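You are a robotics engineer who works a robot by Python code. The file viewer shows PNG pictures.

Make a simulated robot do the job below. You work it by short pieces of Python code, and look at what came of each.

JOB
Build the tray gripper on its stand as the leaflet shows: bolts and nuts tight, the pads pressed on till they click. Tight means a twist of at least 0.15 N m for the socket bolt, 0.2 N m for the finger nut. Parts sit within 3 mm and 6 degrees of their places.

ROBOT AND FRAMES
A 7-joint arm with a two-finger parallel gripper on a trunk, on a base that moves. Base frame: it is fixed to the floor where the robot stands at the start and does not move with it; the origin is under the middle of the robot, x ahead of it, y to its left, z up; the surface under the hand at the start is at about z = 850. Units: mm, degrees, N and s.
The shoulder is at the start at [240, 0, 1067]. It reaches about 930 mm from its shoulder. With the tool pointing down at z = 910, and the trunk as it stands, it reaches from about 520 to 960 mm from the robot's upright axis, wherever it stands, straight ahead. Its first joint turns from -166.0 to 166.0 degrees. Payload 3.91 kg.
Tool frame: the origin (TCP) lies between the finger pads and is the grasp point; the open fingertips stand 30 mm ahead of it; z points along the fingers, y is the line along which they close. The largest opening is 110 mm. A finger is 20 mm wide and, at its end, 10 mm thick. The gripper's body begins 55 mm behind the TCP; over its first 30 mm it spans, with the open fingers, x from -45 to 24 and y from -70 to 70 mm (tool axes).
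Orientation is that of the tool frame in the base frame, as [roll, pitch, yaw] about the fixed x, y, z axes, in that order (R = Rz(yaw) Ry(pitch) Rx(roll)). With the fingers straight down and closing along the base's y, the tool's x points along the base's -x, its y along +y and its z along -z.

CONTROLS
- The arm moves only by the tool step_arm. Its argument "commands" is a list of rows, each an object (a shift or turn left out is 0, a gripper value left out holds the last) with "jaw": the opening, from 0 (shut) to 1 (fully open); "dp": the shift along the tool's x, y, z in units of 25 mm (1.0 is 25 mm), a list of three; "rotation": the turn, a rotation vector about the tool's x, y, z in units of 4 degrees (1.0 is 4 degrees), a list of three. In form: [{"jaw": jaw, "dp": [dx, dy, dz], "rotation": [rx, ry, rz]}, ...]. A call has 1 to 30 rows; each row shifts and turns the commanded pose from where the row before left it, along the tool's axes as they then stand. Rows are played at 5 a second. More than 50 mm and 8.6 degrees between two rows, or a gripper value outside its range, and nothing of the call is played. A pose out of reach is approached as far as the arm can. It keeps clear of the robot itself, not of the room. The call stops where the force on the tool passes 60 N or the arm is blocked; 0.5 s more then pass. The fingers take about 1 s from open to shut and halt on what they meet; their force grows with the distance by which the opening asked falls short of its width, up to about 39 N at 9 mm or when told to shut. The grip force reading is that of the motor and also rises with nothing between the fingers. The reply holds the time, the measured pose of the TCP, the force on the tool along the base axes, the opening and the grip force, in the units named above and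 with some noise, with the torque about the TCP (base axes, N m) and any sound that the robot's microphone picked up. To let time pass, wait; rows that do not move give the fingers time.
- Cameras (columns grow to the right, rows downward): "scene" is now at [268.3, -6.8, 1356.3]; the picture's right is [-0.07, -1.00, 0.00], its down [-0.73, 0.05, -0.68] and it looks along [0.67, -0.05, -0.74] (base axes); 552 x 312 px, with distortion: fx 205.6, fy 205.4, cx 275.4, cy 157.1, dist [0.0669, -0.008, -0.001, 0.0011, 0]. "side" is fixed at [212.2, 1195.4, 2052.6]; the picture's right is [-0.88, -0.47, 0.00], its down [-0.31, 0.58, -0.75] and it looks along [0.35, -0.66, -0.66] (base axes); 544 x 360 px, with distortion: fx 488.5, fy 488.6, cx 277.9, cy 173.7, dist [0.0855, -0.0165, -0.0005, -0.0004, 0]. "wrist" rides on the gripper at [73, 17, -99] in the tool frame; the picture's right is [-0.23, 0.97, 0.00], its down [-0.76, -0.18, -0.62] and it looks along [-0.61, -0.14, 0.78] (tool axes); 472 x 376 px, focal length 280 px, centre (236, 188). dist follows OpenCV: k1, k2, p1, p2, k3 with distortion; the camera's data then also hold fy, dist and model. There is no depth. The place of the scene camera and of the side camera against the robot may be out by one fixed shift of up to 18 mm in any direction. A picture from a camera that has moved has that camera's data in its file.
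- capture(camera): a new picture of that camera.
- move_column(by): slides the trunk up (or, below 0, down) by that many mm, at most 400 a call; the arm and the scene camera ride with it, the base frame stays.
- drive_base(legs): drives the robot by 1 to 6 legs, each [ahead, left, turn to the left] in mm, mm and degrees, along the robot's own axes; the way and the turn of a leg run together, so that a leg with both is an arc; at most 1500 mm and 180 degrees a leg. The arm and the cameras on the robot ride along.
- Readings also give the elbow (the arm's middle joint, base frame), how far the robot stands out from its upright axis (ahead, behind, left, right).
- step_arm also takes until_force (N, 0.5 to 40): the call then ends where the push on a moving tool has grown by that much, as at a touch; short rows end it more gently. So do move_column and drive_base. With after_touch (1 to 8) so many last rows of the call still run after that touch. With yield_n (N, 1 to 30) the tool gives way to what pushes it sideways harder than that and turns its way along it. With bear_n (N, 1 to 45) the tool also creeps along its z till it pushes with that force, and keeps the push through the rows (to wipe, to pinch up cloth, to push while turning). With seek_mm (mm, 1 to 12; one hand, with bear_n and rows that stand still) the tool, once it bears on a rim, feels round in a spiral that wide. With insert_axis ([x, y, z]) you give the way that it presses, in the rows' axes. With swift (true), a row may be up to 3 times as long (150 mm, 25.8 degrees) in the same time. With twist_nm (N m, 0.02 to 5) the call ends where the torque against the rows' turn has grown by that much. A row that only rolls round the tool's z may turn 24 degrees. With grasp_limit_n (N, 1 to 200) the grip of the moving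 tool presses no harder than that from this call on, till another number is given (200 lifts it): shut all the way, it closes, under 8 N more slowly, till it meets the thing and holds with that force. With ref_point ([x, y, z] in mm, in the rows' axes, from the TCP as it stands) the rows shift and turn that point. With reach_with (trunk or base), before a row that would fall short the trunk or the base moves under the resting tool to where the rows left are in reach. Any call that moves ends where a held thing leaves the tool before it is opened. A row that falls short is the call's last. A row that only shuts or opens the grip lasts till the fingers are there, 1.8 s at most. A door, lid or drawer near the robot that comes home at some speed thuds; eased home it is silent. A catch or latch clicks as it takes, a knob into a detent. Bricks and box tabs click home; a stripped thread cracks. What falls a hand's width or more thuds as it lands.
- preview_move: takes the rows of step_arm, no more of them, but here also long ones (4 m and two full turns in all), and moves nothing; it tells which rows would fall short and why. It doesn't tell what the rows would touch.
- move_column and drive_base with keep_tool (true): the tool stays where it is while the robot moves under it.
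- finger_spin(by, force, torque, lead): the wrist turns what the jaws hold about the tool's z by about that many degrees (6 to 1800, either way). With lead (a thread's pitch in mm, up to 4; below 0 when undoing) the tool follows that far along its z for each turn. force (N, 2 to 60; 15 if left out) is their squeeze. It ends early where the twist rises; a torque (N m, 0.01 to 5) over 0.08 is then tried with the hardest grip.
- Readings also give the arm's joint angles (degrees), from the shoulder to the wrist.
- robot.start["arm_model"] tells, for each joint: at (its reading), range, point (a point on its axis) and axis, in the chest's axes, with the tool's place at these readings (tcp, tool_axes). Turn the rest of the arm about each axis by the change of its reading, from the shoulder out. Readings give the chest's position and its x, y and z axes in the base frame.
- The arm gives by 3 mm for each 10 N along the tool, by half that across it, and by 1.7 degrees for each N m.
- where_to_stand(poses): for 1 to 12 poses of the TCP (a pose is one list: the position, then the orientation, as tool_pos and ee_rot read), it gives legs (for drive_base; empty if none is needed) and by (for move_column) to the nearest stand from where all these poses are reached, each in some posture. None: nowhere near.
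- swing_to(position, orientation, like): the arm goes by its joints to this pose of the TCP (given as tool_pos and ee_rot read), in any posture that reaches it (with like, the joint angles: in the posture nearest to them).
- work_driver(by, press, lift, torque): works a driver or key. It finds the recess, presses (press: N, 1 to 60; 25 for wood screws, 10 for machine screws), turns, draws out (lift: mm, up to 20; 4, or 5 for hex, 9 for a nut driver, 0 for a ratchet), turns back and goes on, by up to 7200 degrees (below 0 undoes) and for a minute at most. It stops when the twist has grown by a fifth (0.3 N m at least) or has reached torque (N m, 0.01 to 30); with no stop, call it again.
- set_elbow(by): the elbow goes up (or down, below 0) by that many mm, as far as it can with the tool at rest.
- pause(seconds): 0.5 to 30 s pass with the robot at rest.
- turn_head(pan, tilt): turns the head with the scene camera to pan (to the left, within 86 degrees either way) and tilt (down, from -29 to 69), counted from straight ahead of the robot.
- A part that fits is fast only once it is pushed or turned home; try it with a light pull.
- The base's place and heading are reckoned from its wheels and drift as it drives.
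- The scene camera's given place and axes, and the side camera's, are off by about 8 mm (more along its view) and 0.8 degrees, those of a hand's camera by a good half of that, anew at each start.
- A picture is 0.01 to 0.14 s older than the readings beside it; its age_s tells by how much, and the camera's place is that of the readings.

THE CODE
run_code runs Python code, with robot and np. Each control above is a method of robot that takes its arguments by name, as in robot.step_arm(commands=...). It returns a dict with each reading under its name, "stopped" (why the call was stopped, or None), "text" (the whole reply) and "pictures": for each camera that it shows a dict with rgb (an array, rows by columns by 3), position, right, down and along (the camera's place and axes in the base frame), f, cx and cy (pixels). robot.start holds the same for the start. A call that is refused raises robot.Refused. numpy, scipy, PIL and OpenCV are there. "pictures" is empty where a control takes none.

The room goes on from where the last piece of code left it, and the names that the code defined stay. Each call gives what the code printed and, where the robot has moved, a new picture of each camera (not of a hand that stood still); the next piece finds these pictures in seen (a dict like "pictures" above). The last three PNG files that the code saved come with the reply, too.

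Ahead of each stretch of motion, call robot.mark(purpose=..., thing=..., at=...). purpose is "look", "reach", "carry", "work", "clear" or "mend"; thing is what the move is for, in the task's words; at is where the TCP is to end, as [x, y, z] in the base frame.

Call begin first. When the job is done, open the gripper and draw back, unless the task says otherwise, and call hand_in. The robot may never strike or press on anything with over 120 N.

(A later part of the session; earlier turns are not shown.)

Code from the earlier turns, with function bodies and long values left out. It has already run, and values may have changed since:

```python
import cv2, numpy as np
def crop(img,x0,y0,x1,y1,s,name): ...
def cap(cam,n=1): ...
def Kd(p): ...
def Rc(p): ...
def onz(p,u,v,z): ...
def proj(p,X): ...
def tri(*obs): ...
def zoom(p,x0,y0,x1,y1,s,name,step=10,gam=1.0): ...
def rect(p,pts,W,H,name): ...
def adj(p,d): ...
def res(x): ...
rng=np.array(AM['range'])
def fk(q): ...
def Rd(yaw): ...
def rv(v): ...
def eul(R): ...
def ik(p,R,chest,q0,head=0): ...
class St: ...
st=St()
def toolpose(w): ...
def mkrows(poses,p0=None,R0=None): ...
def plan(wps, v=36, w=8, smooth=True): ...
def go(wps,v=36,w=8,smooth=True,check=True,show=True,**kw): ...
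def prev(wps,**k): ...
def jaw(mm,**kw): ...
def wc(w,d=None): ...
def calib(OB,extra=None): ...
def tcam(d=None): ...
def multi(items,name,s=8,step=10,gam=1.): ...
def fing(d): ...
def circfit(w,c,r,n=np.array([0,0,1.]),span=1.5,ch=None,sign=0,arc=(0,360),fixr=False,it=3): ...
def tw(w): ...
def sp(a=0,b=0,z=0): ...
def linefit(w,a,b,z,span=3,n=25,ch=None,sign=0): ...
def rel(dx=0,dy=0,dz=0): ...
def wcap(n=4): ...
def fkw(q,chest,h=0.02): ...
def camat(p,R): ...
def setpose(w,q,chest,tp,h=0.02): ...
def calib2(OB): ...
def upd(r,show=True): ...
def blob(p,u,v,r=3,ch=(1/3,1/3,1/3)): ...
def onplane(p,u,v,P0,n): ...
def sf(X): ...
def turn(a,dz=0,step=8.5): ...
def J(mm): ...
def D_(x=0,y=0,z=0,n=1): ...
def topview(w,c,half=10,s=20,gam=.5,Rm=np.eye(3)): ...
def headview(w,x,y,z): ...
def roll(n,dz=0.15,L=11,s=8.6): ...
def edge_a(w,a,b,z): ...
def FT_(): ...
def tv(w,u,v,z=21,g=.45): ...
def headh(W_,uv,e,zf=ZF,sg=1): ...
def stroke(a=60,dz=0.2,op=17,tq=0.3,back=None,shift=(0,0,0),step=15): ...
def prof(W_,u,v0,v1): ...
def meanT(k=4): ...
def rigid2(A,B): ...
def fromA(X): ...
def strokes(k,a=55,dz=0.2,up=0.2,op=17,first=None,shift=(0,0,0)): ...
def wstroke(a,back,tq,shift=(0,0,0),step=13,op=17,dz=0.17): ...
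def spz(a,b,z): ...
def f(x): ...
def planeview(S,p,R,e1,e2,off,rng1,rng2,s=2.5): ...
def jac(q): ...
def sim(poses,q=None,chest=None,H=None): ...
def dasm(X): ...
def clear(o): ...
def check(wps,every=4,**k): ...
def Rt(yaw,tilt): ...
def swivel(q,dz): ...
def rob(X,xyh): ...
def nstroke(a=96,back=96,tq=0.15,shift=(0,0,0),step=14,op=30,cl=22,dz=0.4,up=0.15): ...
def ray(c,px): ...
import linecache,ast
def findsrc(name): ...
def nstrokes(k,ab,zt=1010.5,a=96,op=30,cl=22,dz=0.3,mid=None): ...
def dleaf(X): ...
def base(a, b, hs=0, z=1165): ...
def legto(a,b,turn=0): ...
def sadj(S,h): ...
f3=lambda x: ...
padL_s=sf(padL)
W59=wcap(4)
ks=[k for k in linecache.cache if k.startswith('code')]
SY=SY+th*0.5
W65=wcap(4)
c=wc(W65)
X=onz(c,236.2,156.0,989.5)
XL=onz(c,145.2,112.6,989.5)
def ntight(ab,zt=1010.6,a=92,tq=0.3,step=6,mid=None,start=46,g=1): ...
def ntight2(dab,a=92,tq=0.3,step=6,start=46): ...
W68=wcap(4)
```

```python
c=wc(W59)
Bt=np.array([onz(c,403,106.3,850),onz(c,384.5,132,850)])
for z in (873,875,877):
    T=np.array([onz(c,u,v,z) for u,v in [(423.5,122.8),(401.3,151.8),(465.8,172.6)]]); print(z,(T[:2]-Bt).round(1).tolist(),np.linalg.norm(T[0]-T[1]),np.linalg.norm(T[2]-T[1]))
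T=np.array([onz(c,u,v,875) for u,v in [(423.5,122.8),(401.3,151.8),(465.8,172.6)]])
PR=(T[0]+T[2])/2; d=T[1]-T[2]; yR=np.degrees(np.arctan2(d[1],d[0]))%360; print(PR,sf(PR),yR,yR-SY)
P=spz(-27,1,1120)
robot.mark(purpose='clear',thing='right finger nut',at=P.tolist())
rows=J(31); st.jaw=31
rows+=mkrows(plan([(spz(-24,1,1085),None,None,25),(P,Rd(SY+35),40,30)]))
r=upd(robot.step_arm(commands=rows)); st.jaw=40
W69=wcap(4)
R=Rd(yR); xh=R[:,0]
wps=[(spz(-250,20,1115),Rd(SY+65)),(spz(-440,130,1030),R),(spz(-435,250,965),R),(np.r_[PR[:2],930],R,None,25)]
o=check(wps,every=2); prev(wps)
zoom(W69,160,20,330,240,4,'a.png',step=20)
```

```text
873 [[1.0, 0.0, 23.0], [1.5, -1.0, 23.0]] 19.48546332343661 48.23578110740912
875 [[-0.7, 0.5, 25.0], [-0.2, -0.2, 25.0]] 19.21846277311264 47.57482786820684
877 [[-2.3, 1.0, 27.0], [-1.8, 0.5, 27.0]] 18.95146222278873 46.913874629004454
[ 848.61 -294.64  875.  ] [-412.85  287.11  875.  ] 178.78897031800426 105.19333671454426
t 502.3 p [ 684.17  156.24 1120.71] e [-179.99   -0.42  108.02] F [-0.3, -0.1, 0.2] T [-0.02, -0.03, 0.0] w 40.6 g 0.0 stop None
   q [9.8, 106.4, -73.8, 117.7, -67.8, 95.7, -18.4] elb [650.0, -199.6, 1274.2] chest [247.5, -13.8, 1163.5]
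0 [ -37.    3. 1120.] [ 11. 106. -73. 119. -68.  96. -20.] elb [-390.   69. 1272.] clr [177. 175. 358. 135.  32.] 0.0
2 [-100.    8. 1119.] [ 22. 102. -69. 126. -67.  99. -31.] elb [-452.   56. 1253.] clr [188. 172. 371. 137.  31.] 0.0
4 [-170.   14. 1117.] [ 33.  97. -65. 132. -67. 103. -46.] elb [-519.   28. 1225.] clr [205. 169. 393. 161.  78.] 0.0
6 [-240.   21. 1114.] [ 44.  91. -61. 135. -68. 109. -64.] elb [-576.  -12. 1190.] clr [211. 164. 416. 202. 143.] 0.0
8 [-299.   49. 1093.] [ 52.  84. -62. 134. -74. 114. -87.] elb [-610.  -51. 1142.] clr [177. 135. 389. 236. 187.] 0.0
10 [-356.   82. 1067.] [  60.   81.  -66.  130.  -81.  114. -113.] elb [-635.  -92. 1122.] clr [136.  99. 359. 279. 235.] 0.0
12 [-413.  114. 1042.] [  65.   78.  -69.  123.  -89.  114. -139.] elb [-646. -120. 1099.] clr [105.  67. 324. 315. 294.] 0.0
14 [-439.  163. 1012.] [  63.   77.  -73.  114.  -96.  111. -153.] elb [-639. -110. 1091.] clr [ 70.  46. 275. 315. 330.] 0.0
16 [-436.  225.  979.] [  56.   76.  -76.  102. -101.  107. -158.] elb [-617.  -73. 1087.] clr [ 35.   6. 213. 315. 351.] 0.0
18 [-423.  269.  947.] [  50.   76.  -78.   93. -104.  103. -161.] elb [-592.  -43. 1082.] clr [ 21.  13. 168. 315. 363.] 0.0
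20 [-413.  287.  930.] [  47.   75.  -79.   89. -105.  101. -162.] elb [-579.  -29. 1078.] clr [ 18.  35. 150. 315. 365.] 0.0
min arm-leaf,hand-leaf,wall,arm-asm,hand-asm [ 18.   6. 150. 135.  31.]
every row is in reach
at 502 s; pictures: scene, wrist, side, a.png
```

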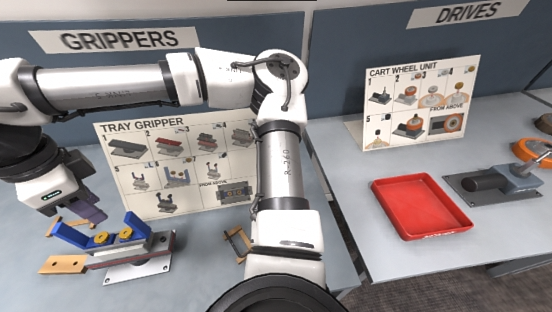

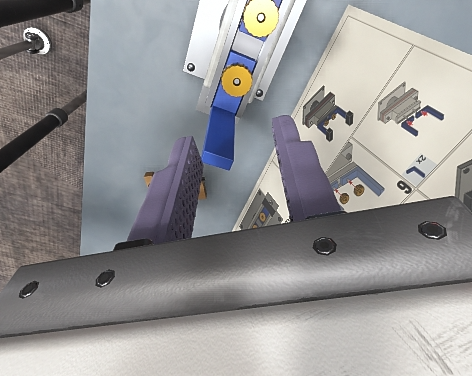

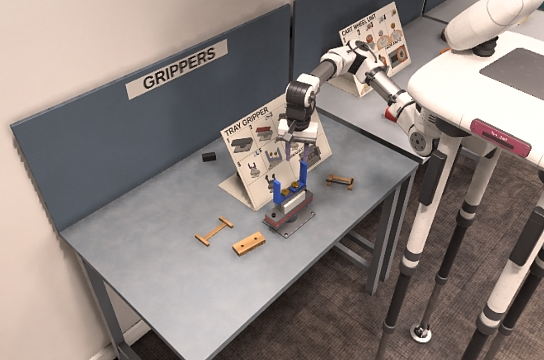

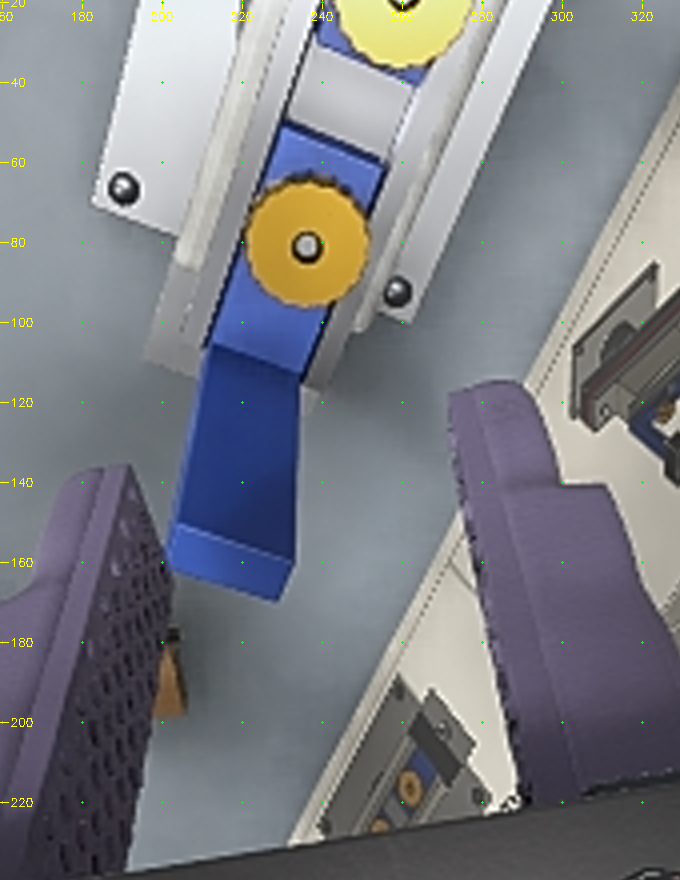

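```python
c=wc(W69)
U=np.array([onz(c,u,v,1057) for u,v in [(203.8,149.8),(233.3,160),(229.3,170.2),(200.3,160.8)]]); print(sf(U).round(1),sf(U.mean(0)),sf(onz(c,236.3,80.9,989.5)), sf(onz(c,212,105,977.5)),sf(onz(c,234.3,113,977.5)))
wps=[(spz(-250,20,1115),Rd(SY+60)),(spz(-468,120,1020),Rd(SY+90)),(spz(-465,255,945),R),(np.r_[PR[:2],921],R,None,20)]
o=check(wps,every=4)
C=np.array([clear(a) for a in o]).min(0)
if C[1]>25 and C[0]>12:
    robot.mark(purpose='reach',thing='right pad',at=[float(PR[0]),float(PR[1]),884])
    go(wps)
    W70=wcap(4); S70=cap('scene',4); zoom(W70,190,60,290,190,7,'a.png',gam=0.55); zoom(S70,230,70,360,190,7,'b.png',step=20)
```

```text
[[ -56.2   -9.9 1057. ]
 [ -56.6   11.5 1057. ]
 [ -65.6   11.8 1057. ]
 [ -65.4   -9.7 1057. ]] [ -60.95    0.91 1057.  ] [-25.32   1.21 989.5 ] [-56.29 -10.43 977.5 ] [-56.15  10.91 977.5 ]
0 [ -37.    3. 1120.] [ 11. 106. -73. 119. -68.  96. -20.] elb [-390.   69. 1272.] clr [177. 175. 358. 135.  32.] 0.0
4 [-172.   14. 1117.] [ 34.  98. -65. 132. -67. 103. -44.] elb [-521.   26. 1227.] clr [208. 168. 395. 162.  80.] 0.0
8 [-304.   45. 1091.] [ 54.  85. -63. 135. -74. 113. -80.] elb [-617.  -59. 1146.] clr [180. 134. 392. 239. 191.] 0.0
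12 [-425.  100. 1039.] [  68.   77.  -69.  126.  -89.  114. -124.] elb [-652. -138. 1094.] clr [119.  75. 339. 315. 299.] 0.0
16 [-466.  200.  976.] [  62.   75.  -76.  106. -101.  107. -154.] elb [-634. -105. 1081.] clr [ 68.  37. 239. 315. 367.] 0.0
20 [-430.  277.  929.] [  50.   75.  -79.   90. -105.  101. -163.] elb [-590.  -42. 1076.] clr [ 28.  29. 161. 315. 372.] 0.0
22 [-413.  287.  921.] [  47.   75.  -79.   88. -106.  100. -162.] elb [-579.  -30. 1074.] clr [ 18.  37. 150. 315. 365.] 0.0
min arm-leaf,hand-leaf,wall,arm-asm,hand-asm [ 18.  29. 150. 135.  31.]
t 507.4 p [ 847.18 -295.91  923.82] e [-179.71    0.31  178.53] F [0.4, 0.4, -0.5] T [0.03, -0.02, 0.01] w 40.6 g 0.0 stop None
   q [48.4, 84.9, -89.8, 88.8, -95.5, 89.9, -160.0] elb [493.5, -374.9, 1135.2] chest [246.0, -13.7, 1163.3]
at 507 s; pictures: scene, wrist, side, a.png, b.png
```

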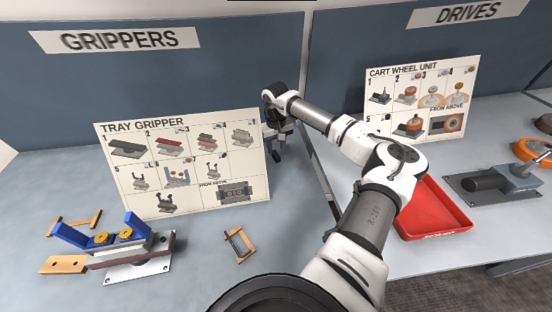

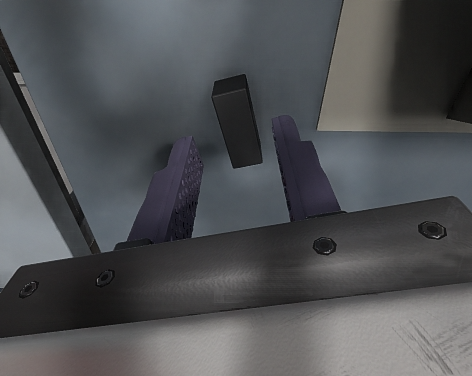

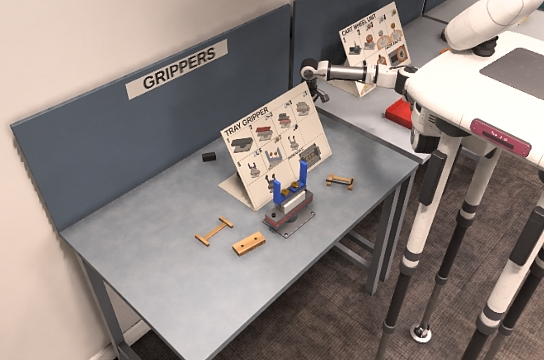

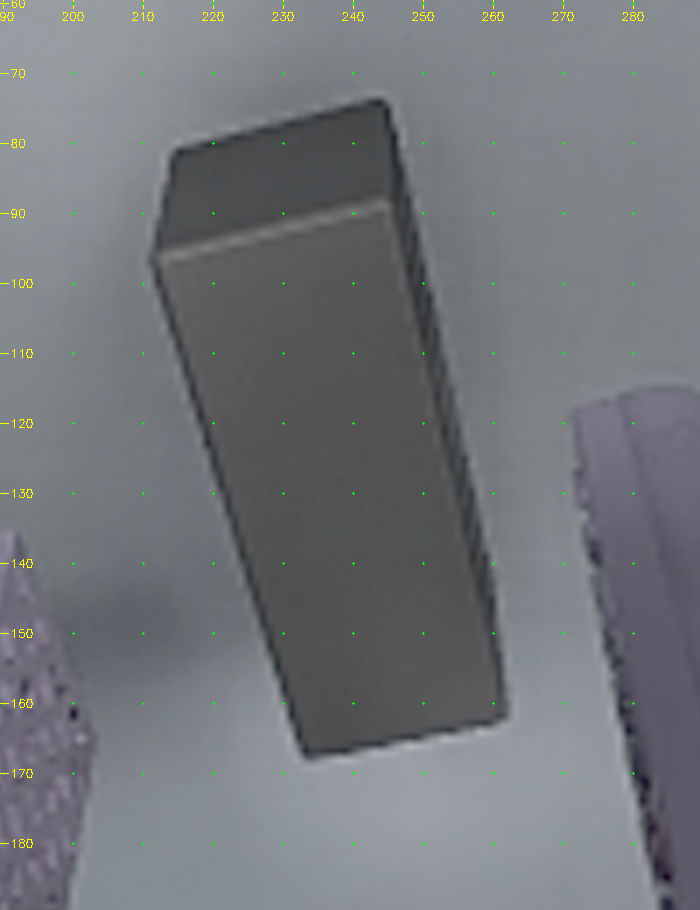

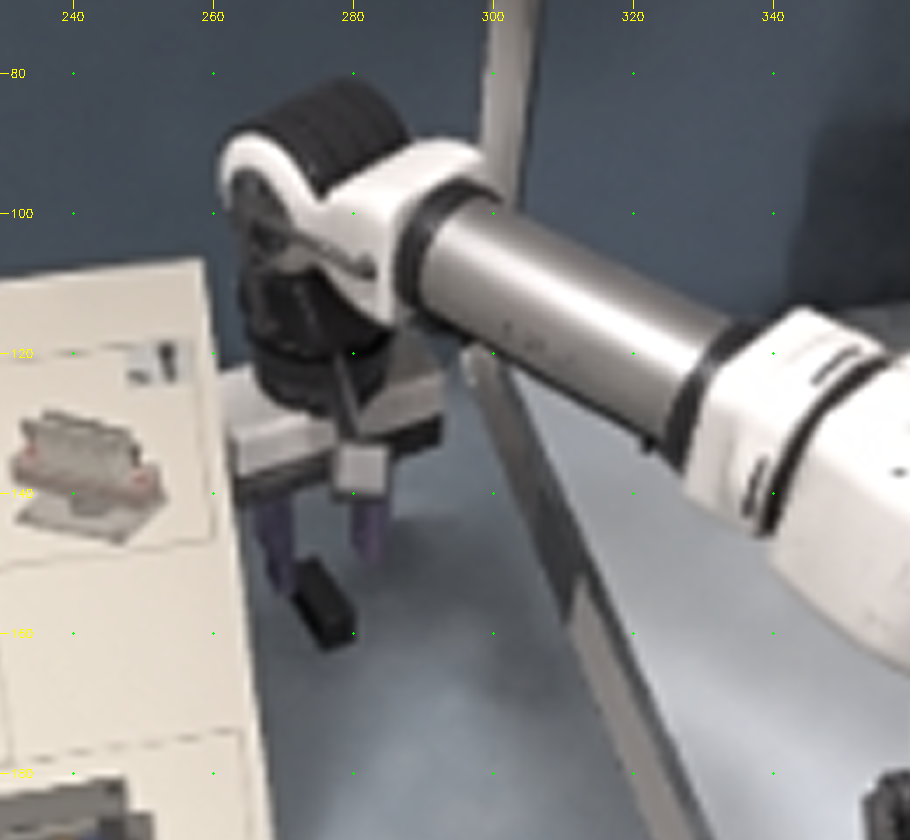

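```python
c=wc(W70); px=[(211.2,96.3),(245.3,88),(262.3,162.7),(232.8,168.3)]
T=np.array([onz(c,u,v,875) for u,v in px]); print(((T-st.p)@st.R).round(1))
print(((np.array([onz(c,214.2,81,850),onz(c,244.8,73.4,850)])-st.p)@st.R).round(1))
PR=T.mean(0); d=T[0]+T[1]-T[2]-T[3]; yR=np.degrees(np.arctan2(d[1],d[0]))%360; print(PR,yR)
R=Rd(yR); p=PR+R[:,1]*0.3; p[2]=884
go([(np.r_[p[:2],910],R,None,16),(p,R,32,16)],until_force=8)
if not st.r['stopped']:
    jaw(0)
W71=wcap(6); zoom(W71,180,70,300,210,6,'a.png',gam=0.55)
```

```text
[[ 20.8  -8.4  48.8]
 [ 20.8  10.4  48.7]
 [-27.6  10.7  48.9]
 [-27.5  -8.5  49. ]]
[[21.1 -8.4 73.8]
 [21.1 10.7 73.7]]
[ 850.86 -295.19  875.  ] 178.69351202296008
t 509.4 p [ 849.5  -294.83  882.69] e [-179.99   -0.18  178.5 ] F [1.1, 0.5, -0.2] T [-0.02, 0.01, 0.03] w 32.2 g 0.2 stop None
   q [47.5, 82.1, -92.8, 86.8, -97.7, 87.0, -160.6] elb [498.6, -369.2, 1113.0] chest [245.9, -13.7, 1163.3]
t 510.2 p [ 849.86 -294.88  882.24] e [-179.96   -0.19  178.84] F [-0.4, 0.1, -1.1] T [0.03, -0.02, 0.02] w 19.0 g 39.4 stop None
   q [47.5, 82.1, -92.8, 86.8, -97.7, 86.9, -161.0] elb [498.6, -369.2, 1113.0] chest [245.9, -13.7, 1163.3] mean force: [-0.2, 0.04, -0.05]
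at 510 s; pictures: scene, wrist, side, a.png
```

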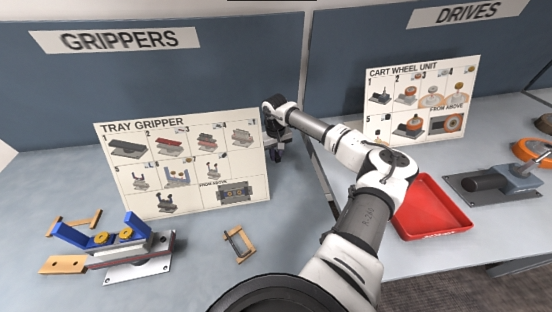

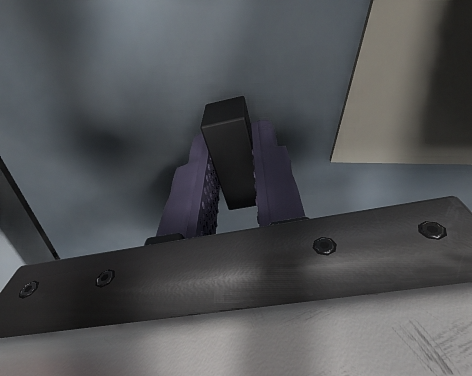

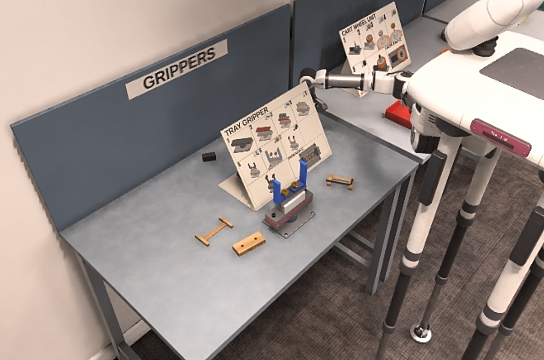

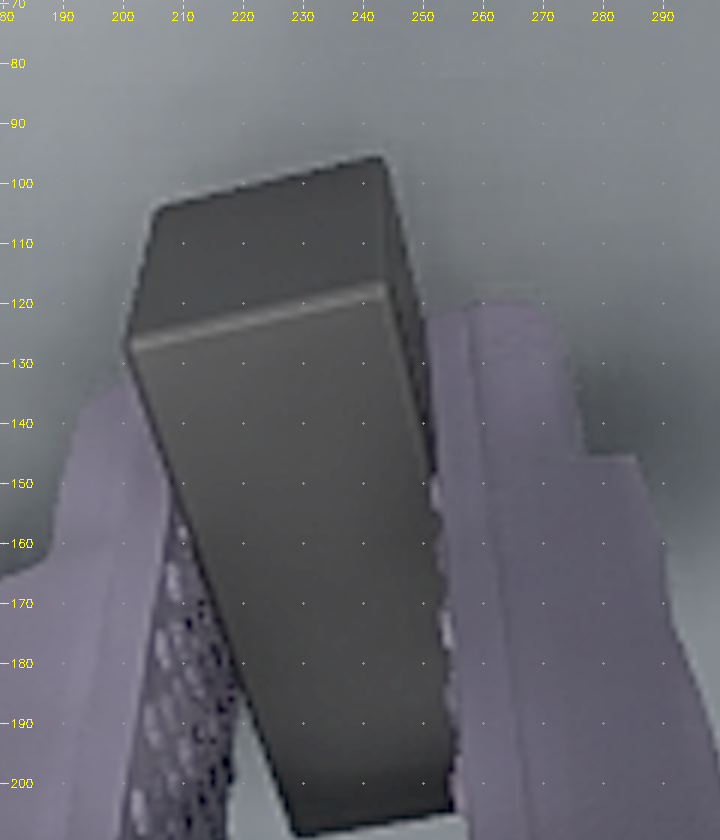

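```python
t=tcam()
for z in (6.5,7.5,8.5):
    T=np.array([onz(t,u,v,z) for u,v in [(200.5,127),(243.6,116.8),(229,209)]]); Bt=np.array([onz(t,u,v,z+25) for u,v in [(205.8,104.2),(243.4,95.2)]]); print(z,T.round(1).tolist(),Bt.round(1).tolist())
UR=U.mean(0); R2=Rd(SY+90)
wps=[(st.p+[0,0,30],None,None,22),(spz(-465,255,940),R),(spz(-468,120,1020),Rd(SY+92)),(spz(-260,20,1125),R2),(np.r_[UR[:2],1128],R2),(np.r_[UR[:2],1112],R2,None,18)]
o=check(wps,every=4); prev(wps)
C=np.array([clear(a) for a in o]).min(0)
if C[1]>25 and C[0]>12:
    robot.mark(purpose='carry',thing='right pad',at=[float(UR[0]),float(UR[1]),1090])
    go(wps)
    W72=wcap(4); S72=cap('scene',4); zoom(W72,180,40,300,210,5,'a.png',gam=0.6)
```

```text
6.5 [[23.5, -8.9, 6.5], [23.7, 9.5, 6.5], [-23.8, -8.9, 6.5]] [[23.4, -9.0, 31.5], [23.4, 9.7, 31.5]]
7.5 [[23.0, -9.2, 7.5], [23.3, 9.4, 7.5], [-24.7, -9.2, 7.5]] [[23.0, -9.2, 32.5], [23.1, 9.7, 32.5]]
8.5 [[22.6, -9.4, 8.5], [22.8, 9.3, 8.5], [-25.6, -9.4, 8.5]] [[22.7, -9.4, 33.5], [22.7, 9.6, 33.5]]
0 [-413.  288.  889.] [  47.   83.  -92.   87.  -97.   87. -161.] elb [-586.  -27. 1115.] clr [ 22.  37. 149. 316. 365.] 0.0
4 [-465.  229.  955.] [  60.   87.  -88.   99.  -93.   92. -159.] elb [-636.  -90. 1147.] clr [ 62.  39. 209. 316. 379.] 0.0
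8 [-453.  115. 1026.] [  74.   91.  -80.  122.  -84.   98. -139.] elb [-670. -169. 1178.] clr [117.  80. 326. 316. 329.] 0.0
12 [-337.   57. 1086.] [  65.   98.  -70.  133.  -71.   99. -115.] elb [-646. -119. 1225.] clr [166. 131. 384. 266. 222.] 0.0
16 [-211.   15. 1126.] [ 46. 108. -66. 133. -60.  94. -93.] elb [-567.  -36. 1291.] clr [222. 186. 426. 191. 119.] 0.0
20 [ -74.    2. 1125.] [ 21. 116. -75. 123. -60.  87. -81.] elb [-434.   30. 1331.] clr [233. 197. 397. 140.  37.] 0.0
22 [ -61.    1. 1112.] [ 18. 116. -78. 123. -62.  86. -79.] elb [-421.   36. 1328.] clr [228. 192. 391. 127.  24.] 0.0
min arm-leaf,hand-leaf,wall,arm-asm,hand-asm [ 20.  32. 149. 127.  24.]
every row is in reach
t 515.1 p [ 674.2   123.25 1112.86] e [179.93   0.18 163.75] F [0.5, 1.0, -0.4] T [0.02, 0.01, 0.01] w 19.0 g 38.9 stop None
   q [16.7, 109.2, -74.5, 122.7, -65.8, 92.0, -76.5] elb [625.1, -235.2, 1292.9] chest [246.1, -13.8, 1163.4]
at 515 s; pictures: scene, wrist, side, a.png
```

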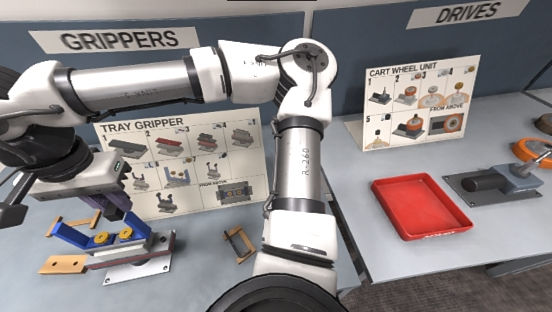

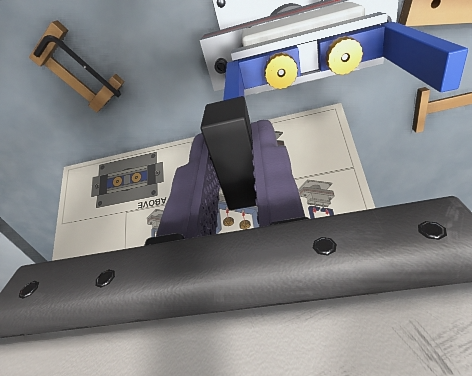

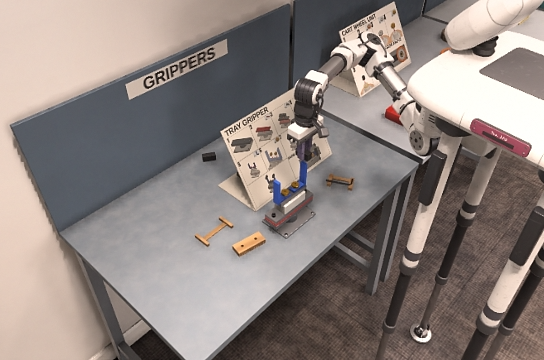

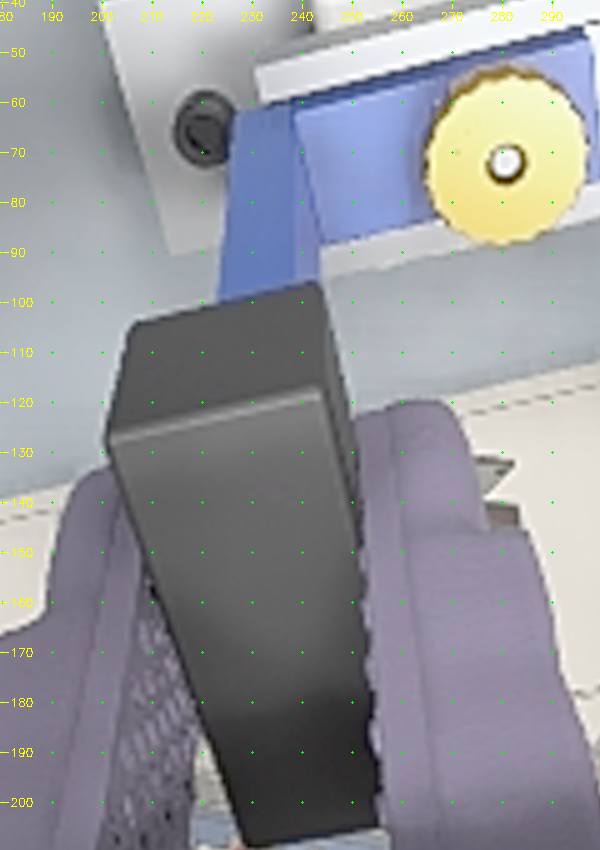

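```python
c=wc(W72)
SRn=onz(c,280.8,71.8,989.5); SR69=onz(wc(W69),236.3,80.9,989.5); print(sf(SRn),sf(SR69))
UR2=UR+SRn-SR69; print('upright in tool',(UR2-st.p)@st.R)
bdir=Rd(SY)[:,1]
for px in [(223.3,97),(238.5,95),(226.2,62),(238.5,60)]:
    X=onplane(c,*px,UR2-bdir*10.8,bdir); print(sf(X).round(2),((X-st.p)@st.R).round(2))
print(((np.array([onz(c,238.7,62,977.5),onz(c,243.8,88.5,977.5)])-st.p)@st.R))
zoom(W72,200,45,260,110,12,'a.png',step=5); zoom(W72,320,10,472,110,6,'b.png',step=10)
```

```text
[-25.55   0.36 989.5 ] [-25.32   1.21 989.5 ]
upright in tool [ 1.9  -0.01 55.85]
[ -65.81  -10.74 1046.3 ] [12.74 -4.62 66.51]
[ -56.38  -10.74 1048.95] [12.71  4.81 63.88]
[-66.63 -10.74 966.49] [ 12.99  -5.54 146.31]
[-56.18 -10.74 970.05] [ 12.95   4.91 142.77]
[[ 13.24   5.14 135.32]
 [ -8.07   4.5  135.39]]
at 515 s; pictures: a.png, b.png
```

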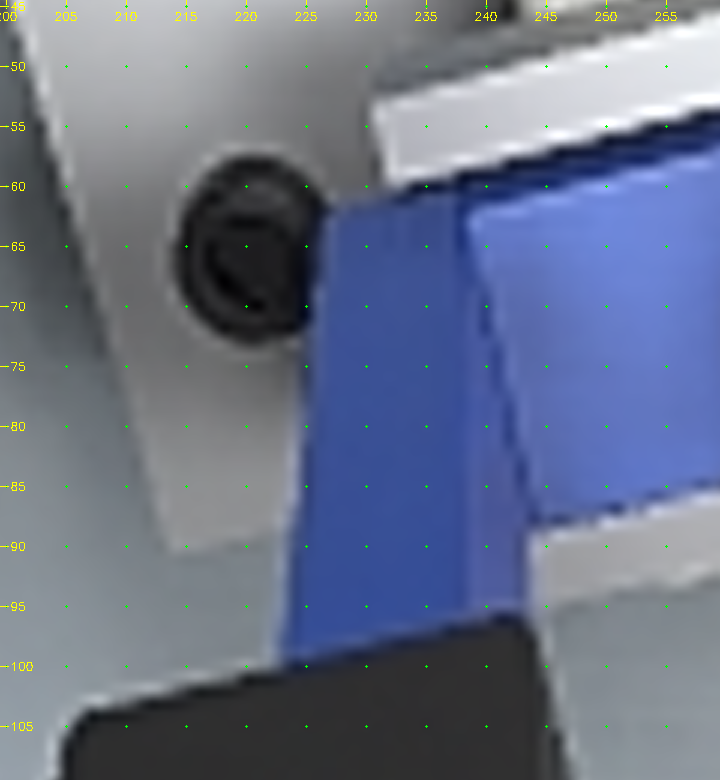

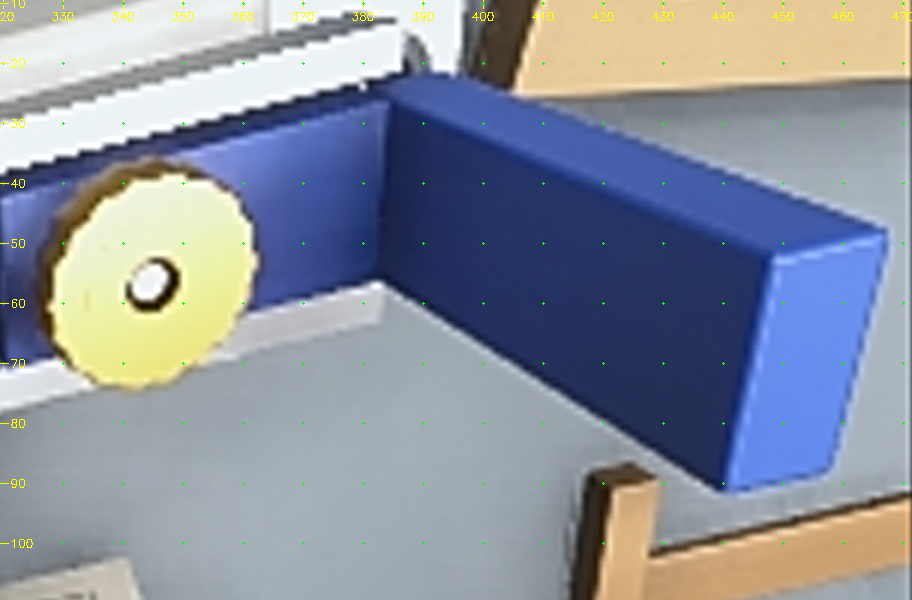

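```python
robot.mark(purpose='work',thing='right pad',at=[float(UR2[0]),float(UR2[1]),1072])
rows=D_(2.9,-0.1,14,n=2)+D_(0,0,28,n=8)
r=upd(robot.step_arm(commands=rows,until_force=6)); print(sf(st.p),FT_())
W73=wcap(4); zoom(W73,180,40,310,210,5,'a.png',gam=0.6)
```

```text
t 518.1 p [ 671.28  123.7  1071.74] e [-179.96   -0.14  163.68] F [1.2, -0.7, -3.0] T [-0.01, 0.16, -0.03] w 19.0 g 38.8 stop stopped in row 10: the force on the tool changed by as much as was asked; the commanded pose now lies on the row's line, as far along as the tool got
   q [16.4, 106.7, -79.3, 125.5, -70.2, 88.7, -75.0] elb [630.4, -234.8, 1271.9] chest [246.1, -13.7, 1163.3] heard: snap
[ -61.63   -1.14 1071.74] [-1.4 -0.3  3. ]
at 518 s; pictures: scene, wrist, side, a.png
```

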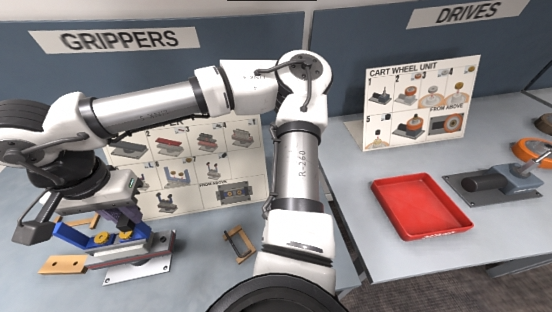

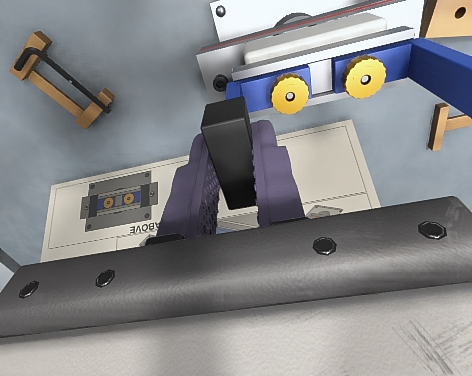

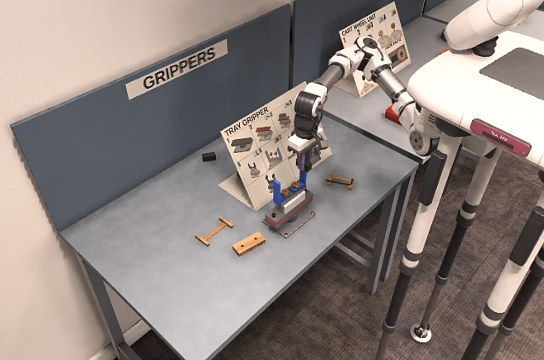

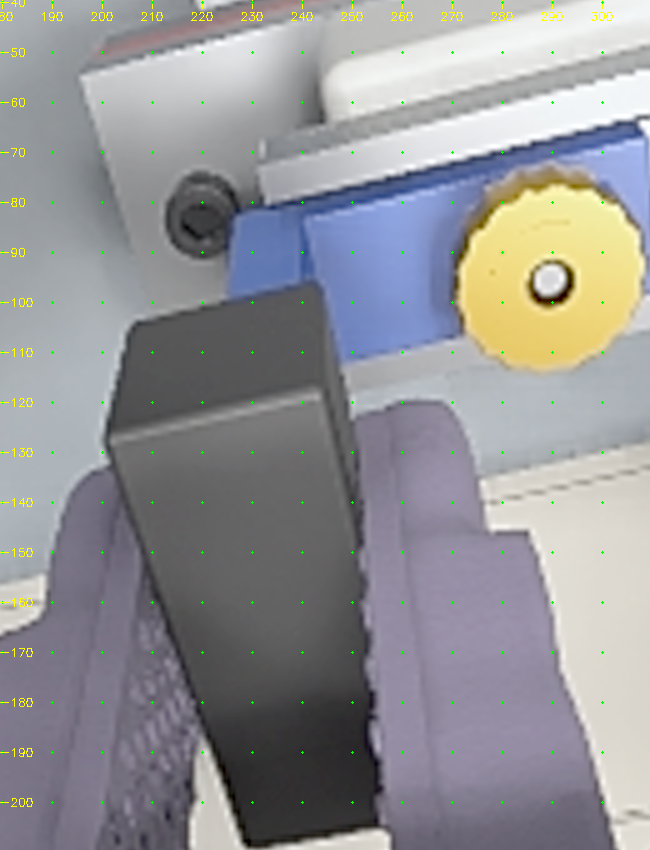

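```python
r=upd(robot.step_arm(commands=D_(0,0,5.5,n=3)+[{}]*2)); print(sf(st.p),FT_())
r=upd(robot.step_arm(commands=D_(0,0,-6.3,n=3)+[{}]*2)); print(sf(st.p),FT_())
W74=wcap(4); zoom(W74,180,40,310,210,5,'a.png',gam=0.6)
```

```text
t 519.2 p [ 670.98  123.76 1071.77] e [-179.96   -0.1   163.73] F [2.0, -1.5, 10.6] T [-0.05, 0.28, 0.01] w 19.0 g 39.0 stop None
   q [16.3, 106.7, -79.4, 125.5, -70.3, 88.7, -75.1] elb [630.1, -236.3, 1272.7] chest [245.5, -13.8, 1163.6] mean force: [1.02, -1.2, 10.0]
[ -61.65   -1.45 1071.77] [ -2.3  -0.9 -10.6]
t 520.3 p [ 670.91  123.73 1071.62] e [-179.96   -0.1   163.71] F [0.4, -0.8, -2.1] T [0.02, 0.28, 0.0] w 19.0 g 39.1 stop None
   q [16.4, 106.7, -79.3, 125.6, -70.2, 88.7, -75.0] elb [629.6, -234.8, 1272.6] chest [246.1, -13.6, 1163.3] mean force: [0.21, -0.14, -3.05]
[ -61.71   -1.5  1071.62] [-0.6 -0.7  2.1]
at 520 s; pictures: scene, wrist, side, a.png
```

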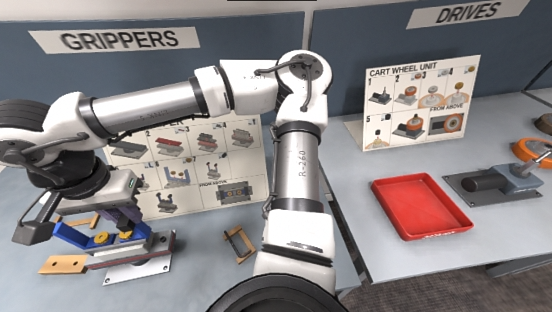

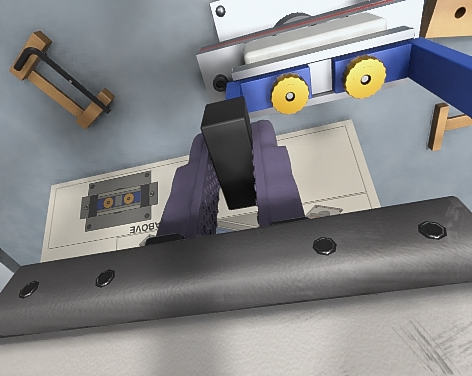

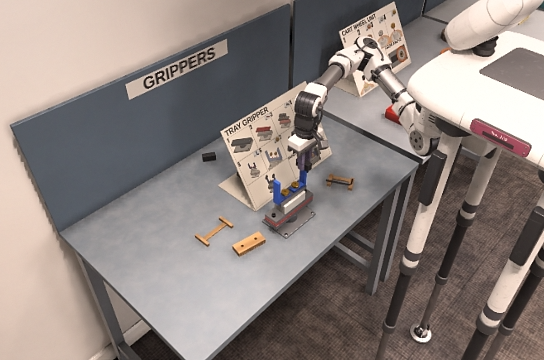

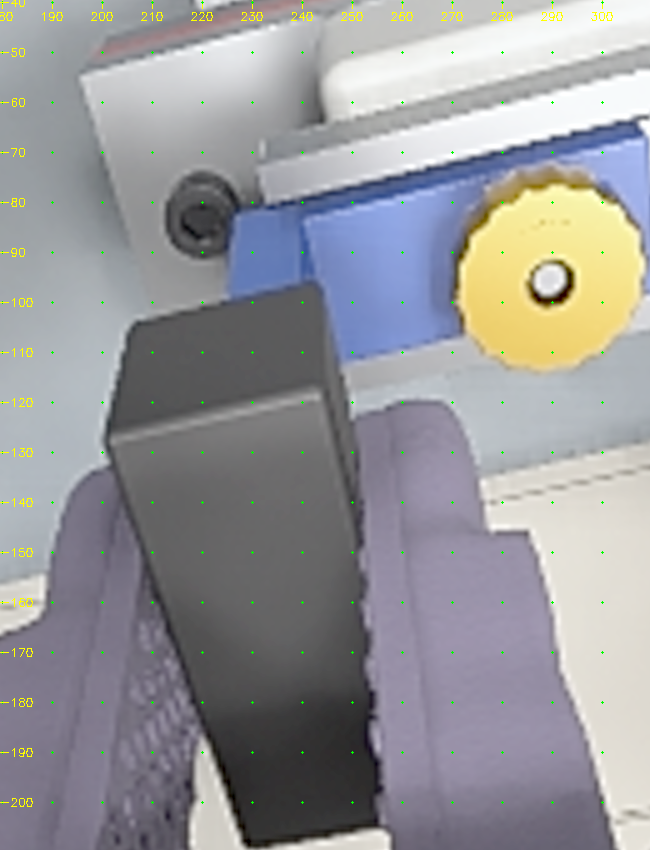

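```python
st.asm=(72,1066)
hs=st.r['robot x, y, heading'][2]-(SY-90); print(hs, sf(np.r_[st.r['robot x, y, heading'][:2],0]))
rng0=rng.copy()
def soft(mg):
    global rng
    rng=rng0+np.array([mg,-mg])
PLs=padL_s[:2]; yL=SY+58.4
def grasp_pose(C,yaw,tilt,dz=22.5):
    R=Rt(yaw,tilt); return np.array(C)-R[:,2]*dz,R
sv=(st.p.copy(),st.R.copy())
for Nn in [(-160,-410),(-160,-430)]:
  for tilt in (0,-10):
    st.p,st.R=sv; soft(0)
    o=sim(plan([(spz(-61,0,1120),None),(spz(-90,60,1180),Rt(yL,tilt))]))
    ch,H,head=base(*Nn,hs,1163.3); dw=ch-np.array(st.r['chest position']); 
    st.p,st.R=o[-1][2]+dw,o[-1][3]
    G,RG=grasp_pose(spz(*PLs,862.5),yL,tilt)
    for mg in (0,17):
        soft(mg); print(Nn,tilt,mg,sf(st.p).round(0))
        oo=check([(spz(0,390,1180),RG),(spz(-5,400,1000),RG),(G+[0,0,40],RG),(G,RG)],every=5,q=o[-1][0],chest=ch,H=H)
soft(0); st.p,st.R=sv
```

```text
-5.195633603460003 [-297.12 -506.8     0.  ]
(-160, -410) 0 0 [  51.  160. 1180.]
0 [  49.  170. 1180.] [ 24. 116. -72. 111. -60.  96. -61.] elb [-306.  125. 1329.] clr [152.  63. 264. 148. 146.] 0.0
5 [  12.  335. 1180.] [ 19. 112. -80.  83. -69. 101. -85.] elb [-285.  147. 1302.] clr [148.  69.  99. 142. 297.] 0.0
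10 [  -3.  397. 1060.] [ 17. 102. -89.  78. -78.  93. -92.] elb [-282.  168. 1238.] clr [ 75.  82.  37. 132. 305.] 0.0
15 [-15. 425. 895.] [ 15.  89. -99.  72. -88.  81. -96.] elb [-274.  179. 1154.] clr [-29. 133.   9. 115. 315.] 0.0
16 [-15. 425. 885.] [ 15.  89. -99.  72. -88.  81. -96.] elb [-273.  179. 1148.] clr [-36. 138.   9. 113. 315.] 0.0
min arm-leaf,hand-leaf,wall,arm-asm,hand-asm [-36.  33.   9. 113. 146.]
(-160, -410) 0 17 [  51.  160. 1180.]
0 [  48.  168. 1160.] [ 25. 107. -69. 115. -65.  96. -58.] elb [-322.  141. 1281.] clr [133.  56. 266. 145. 133.] 20.0
5 [  12.  334. 1156.] [ 23. 107. -78.  90. -73.  96. -83.] elb [-312.  147. 1276.] clr [126.  61. 103. 142. 287.] 23.8
10 [  -3.  397. 1060.] [ 17. 102. -89.  78. -78.  93. -92.] elb [-282.  168. 1239.] clr [ 76.  82.  37. 132. 305.] 0.0
15 [-15. 425. 895.] [ 15.  89. -99.  72. -88.  81. -96.] elb [-274.  179. 1154.] clr [-29. 133.   9. 115. 315.] 0.0
16 [-15. 425. 885.] [  15.   89. -100.   72.  -88.   80.  -96.] elb [-273.  179. 1149.] clr [-36. 138.   9. 113. 315.] 0.0
min arm-leaf,hand-leaf,wall,arm-asm,hand-asm [-36.  11.   9. 113. 133.]
(-160, -410) -10 0 [  51.  160. 1180.]
0 [  49.  170. 1180.] [ 22. 120. -73. 113. -65.  97. -58.] elb [-292.  117. 1352.] clr [158.  61. 273. 149. 149.] 0.0
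5 [  12.  335. 1180.] [ 19. 115. -82.  89. -75.  99. -82.] elb [-284.  138. 1320.] clr [146.  72. 108. 145. 294.] 0.0
10 [  -3.  397. 1060.] [ 18. 105. -92.  84. -85.  90. -87.] elb [-284.  163. 1256.] clr [ 92.  59.  46. 135. 285.] 0.0
15 [-13. 422. 895.] [  15.   92. -103.   80.  -95.   78.  -88.] elb [-276.  178. 1171.] clr [-17. 124.  20. 119. 297.] 0.0
16 [-13. 422. 885.] [  15.   92. -104.   80.  -96.   77.  -88.] elb [-275.  178. 1165.] clr [-24. 129.  20. 118. 297.] 0.0
min arm-leaf,hand-leaf,wall,arm-asm,hand-asm [-24.  31.  20. 118. 149.]
(-160, -410) -10 17 [  51.  160. 1180.]
0 [  45.  172. 1150.] [ 24. 107. -69. 119. -73.  97. -55.] elb [-321.  141. 1281.] clr [131.  46. 271. 144. 136.] 30.7
5 [  10.  337. 1155.] [ 23. 107. -77.  94. -82.  97. -80.] elb [-312.  147. 1276.] clr [122.  70. 109. 142. 277.] 24.8
10 [  -3.  397. 1060.] [ 18. 102. -89.  84. -88.  93. -87.] elb [-286.  167. 1239.] clr [ 77.  59.  46. 132. 285.] 0.0
15 [-13. 422. 895.] [ 16.  90. -99.  80. -99.  81. -88.] elb [-280.  177. 1155.] clr [-30. 124.  20. 117. 297.] 0.0
16 [-13. 422. 885.] [  16.   89. -100.   80. -100.   80.  -88.] elb [-279.  177. 1150.] clr [-37. 129.  20. 115. 297.] 0.0
min arm-leaf,hand-leaf,wall,arm-asm,hand-asm [-37.   0.  20. 115. 136.]
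(-160, -430) 0 0 [  51.  140. 1180.]
0 [  49.  149. 1180.] [ 24. 116. -72. 111. -60.  96. -61.] elb [-306.  105. 1329.] clr [161.  81. 285. 159. 130.] 0.0
5 [  16.  311. 1180.] [ 19. 112. -80.  84. -69. 101. -85.] elb [-284.  127. 1302.] clr [145.  48. 123. 152. 274.] 0.0
10 [  -3.  395. 1089.] [ 14. 104. -88.  71. -77.  96. -96.] elb [-265.  150. 1250.] clr [ 94.  95.  39. 137. 315.] 0.0
15 [-14. 423. 921.] [ 13.  91. -97.  68. -86.  84. -99.] elb [-261.  162. 1164.] clr [-14. 119.  11. 116. 313.] 0.0
17 [-15. 425. 885.] [  12.   88.  -99.   66.  -88.   81. -100.] elb [-257.  162. 1146.] clr [-38. 138.   9. 111. 315.] 0.0
min arm-leaf,hand-leaf,wall,arm-asm,hand-asm [-38.  32.   9. 111. 130.]
(-160, -430) 0 17 [  51.  140. 1180.]
0 [  48.  148. 1160.] [ 25. 107. -69. 115. -65.  96. -58.] elb [-322.  121. 1281.] clr [144.  74. 286. 154. 116.] 20.0
5 [  16.  309. 1156.] [ 23. 107. -77.  90. -73.  96. -82.] elb [-311.  128. 1276.] clr [120.  37. 128. 152. 266.] 23.7
10 [  -3.  395. 1089.] [ 14. 104. -89.  71. -76.  95. -96.] elb [-265.  149. 1254.] clr [ 98.  95.  39. 137. 315.] 0.0
15 [-14. 423. 921.] [ 13.  92. -98.  68. -85.  83. -99.] elb [-261.  162. 1168.] clr [-11. 119.  11. 117. 313.] 0.0
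17 [-15. 425. 885.] [  12.   89. -100.   66.  -87.   80. -100.] elb [-256.  163. 1149.] clr [-35. 138.   9. 112. 315.] 0.0
min arm-leaf,hand-leaf,wall,arm-asm,hand-asm [-35.   7.   9. 112. 116.]
(-160, -430) -10 0 [  51.  140. 1180.]
0 [  49.  149. 1180.] [ 22. 120. -73. 113. -65.  97. -58.] elb [-292.   97. 1352.] clr [169.  78. 293. 161. 133.] 0.0
5 [  16.  310. 1180.] [ 19. 115. -82.  89. -75.  99. -82.] elb [-283.  118. 1321.] clr [139.  51. 132. 154. 276.] 0.0
10 [  -3.  395. 1089.] [ 15. 107. -91.  78. -83.  92. -91.] elb [-270.  144. 1266.] clr [110.  79.  47. 141. 294.] 0.0
15 [-12. 420. 921.] [  14.   94. -101.   76.  -94.   80.  -91.] elb [-267.  160. 1181.] clr [ -3. 110.  22. 121. 295.] 0.0
17 [-13. 422. 885.] [  13.   91. -103.   74.  -96.   77.  -91.] elb [-263.  161. 1162.] clr [-28. 129.  20. 116. 297.] 0.0
min arm-leaf,hand-leaf,wall,arm-asm,hand-asm [-28.  31.  20. 116. 133.]
(-160, -430) -10 17 [  51.  140. 1180.]
0 [  45.  152. 1150.] [ 24. 107. -69. 119. -73.  97. -55.] elb [-321.  122. 1281.] clr [142.  63. 291. 154. 117.] 30.7
5 [  14.  313. 1155.] [ 23. 107. -77.  95. -82.  97. -80.] elb [-310.  128. 1276.] clr [114.  45. 133. 152. 259.] 25.1
10 [  -3.  395. 1089.] [ 15. 104. -87.  78. -87.  95. -91.] elb [-271.  149. 1250.] clr [ 96.  79.  47. 138. 294.] 0.0
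15 [-12. 420. 921.] [ 14.  91. -97.  76. -97.  83. -91.] elb [-270.  160. 1165.] clr [-15. 110.  22. 119. 295.] 0.0
17 [-13. 422. 885.] [ 14.  88. -99.  74. -99.  80. -91.] elb [-266.  160. 1146.] clr [-39. 129.  20. 114. 297.] 0.0
min arm-leaf,hand-leaf,wall,arm-asm,hand-asm [-39.   7.  20. 114. 117.]
at 520 s; pictures: none, as the robot has not moved
```

```python
tilt=-10; RG=Rt(yL,tilt); P=spz(-75,40,1185)
robot.mark(purpose='clear',thing='right pad',at=P.tolist())
rows=J(34); st.jaw=34
rows+=mkrows(plan([(st.p+[0,0,45],None,40,22),(P,RG,66,30)]))
r=upd(robot.step_arm(commands=rows)); st.jaw=66
W75=wcap(4); S75=cap('scene',4); D75=cap('side',4)
zoom(D75,330,130,544,360,4,'a.png',step=20); zoom(W75,130,0,400,150,4,'b.png',step=20)
x,y,h=r['robot x, y, heading']; print(legto(-160,-422))
```

```text
t 523.1 p [ 706.78   99.54 1186.49] e [179.79   9.96 131.7 ] F [0.1, -0.3, -0.2] T [-0.01, -0.02, -0.02] w 66.0 g 0.0 stop None
   q [16.5, 115.1, -68.9, 114.9, -66.1, 103.1, -49.8] elb [609.3, -224.4, 1329.1] chest [245.7, -13.3, 1163.6]
([72.03776254507929, 144.23600345816263, 0], array([120.08, 107.59,   0.  ]))
at 523 s; pictures: scene, wrist, side, a.png, b.png
```

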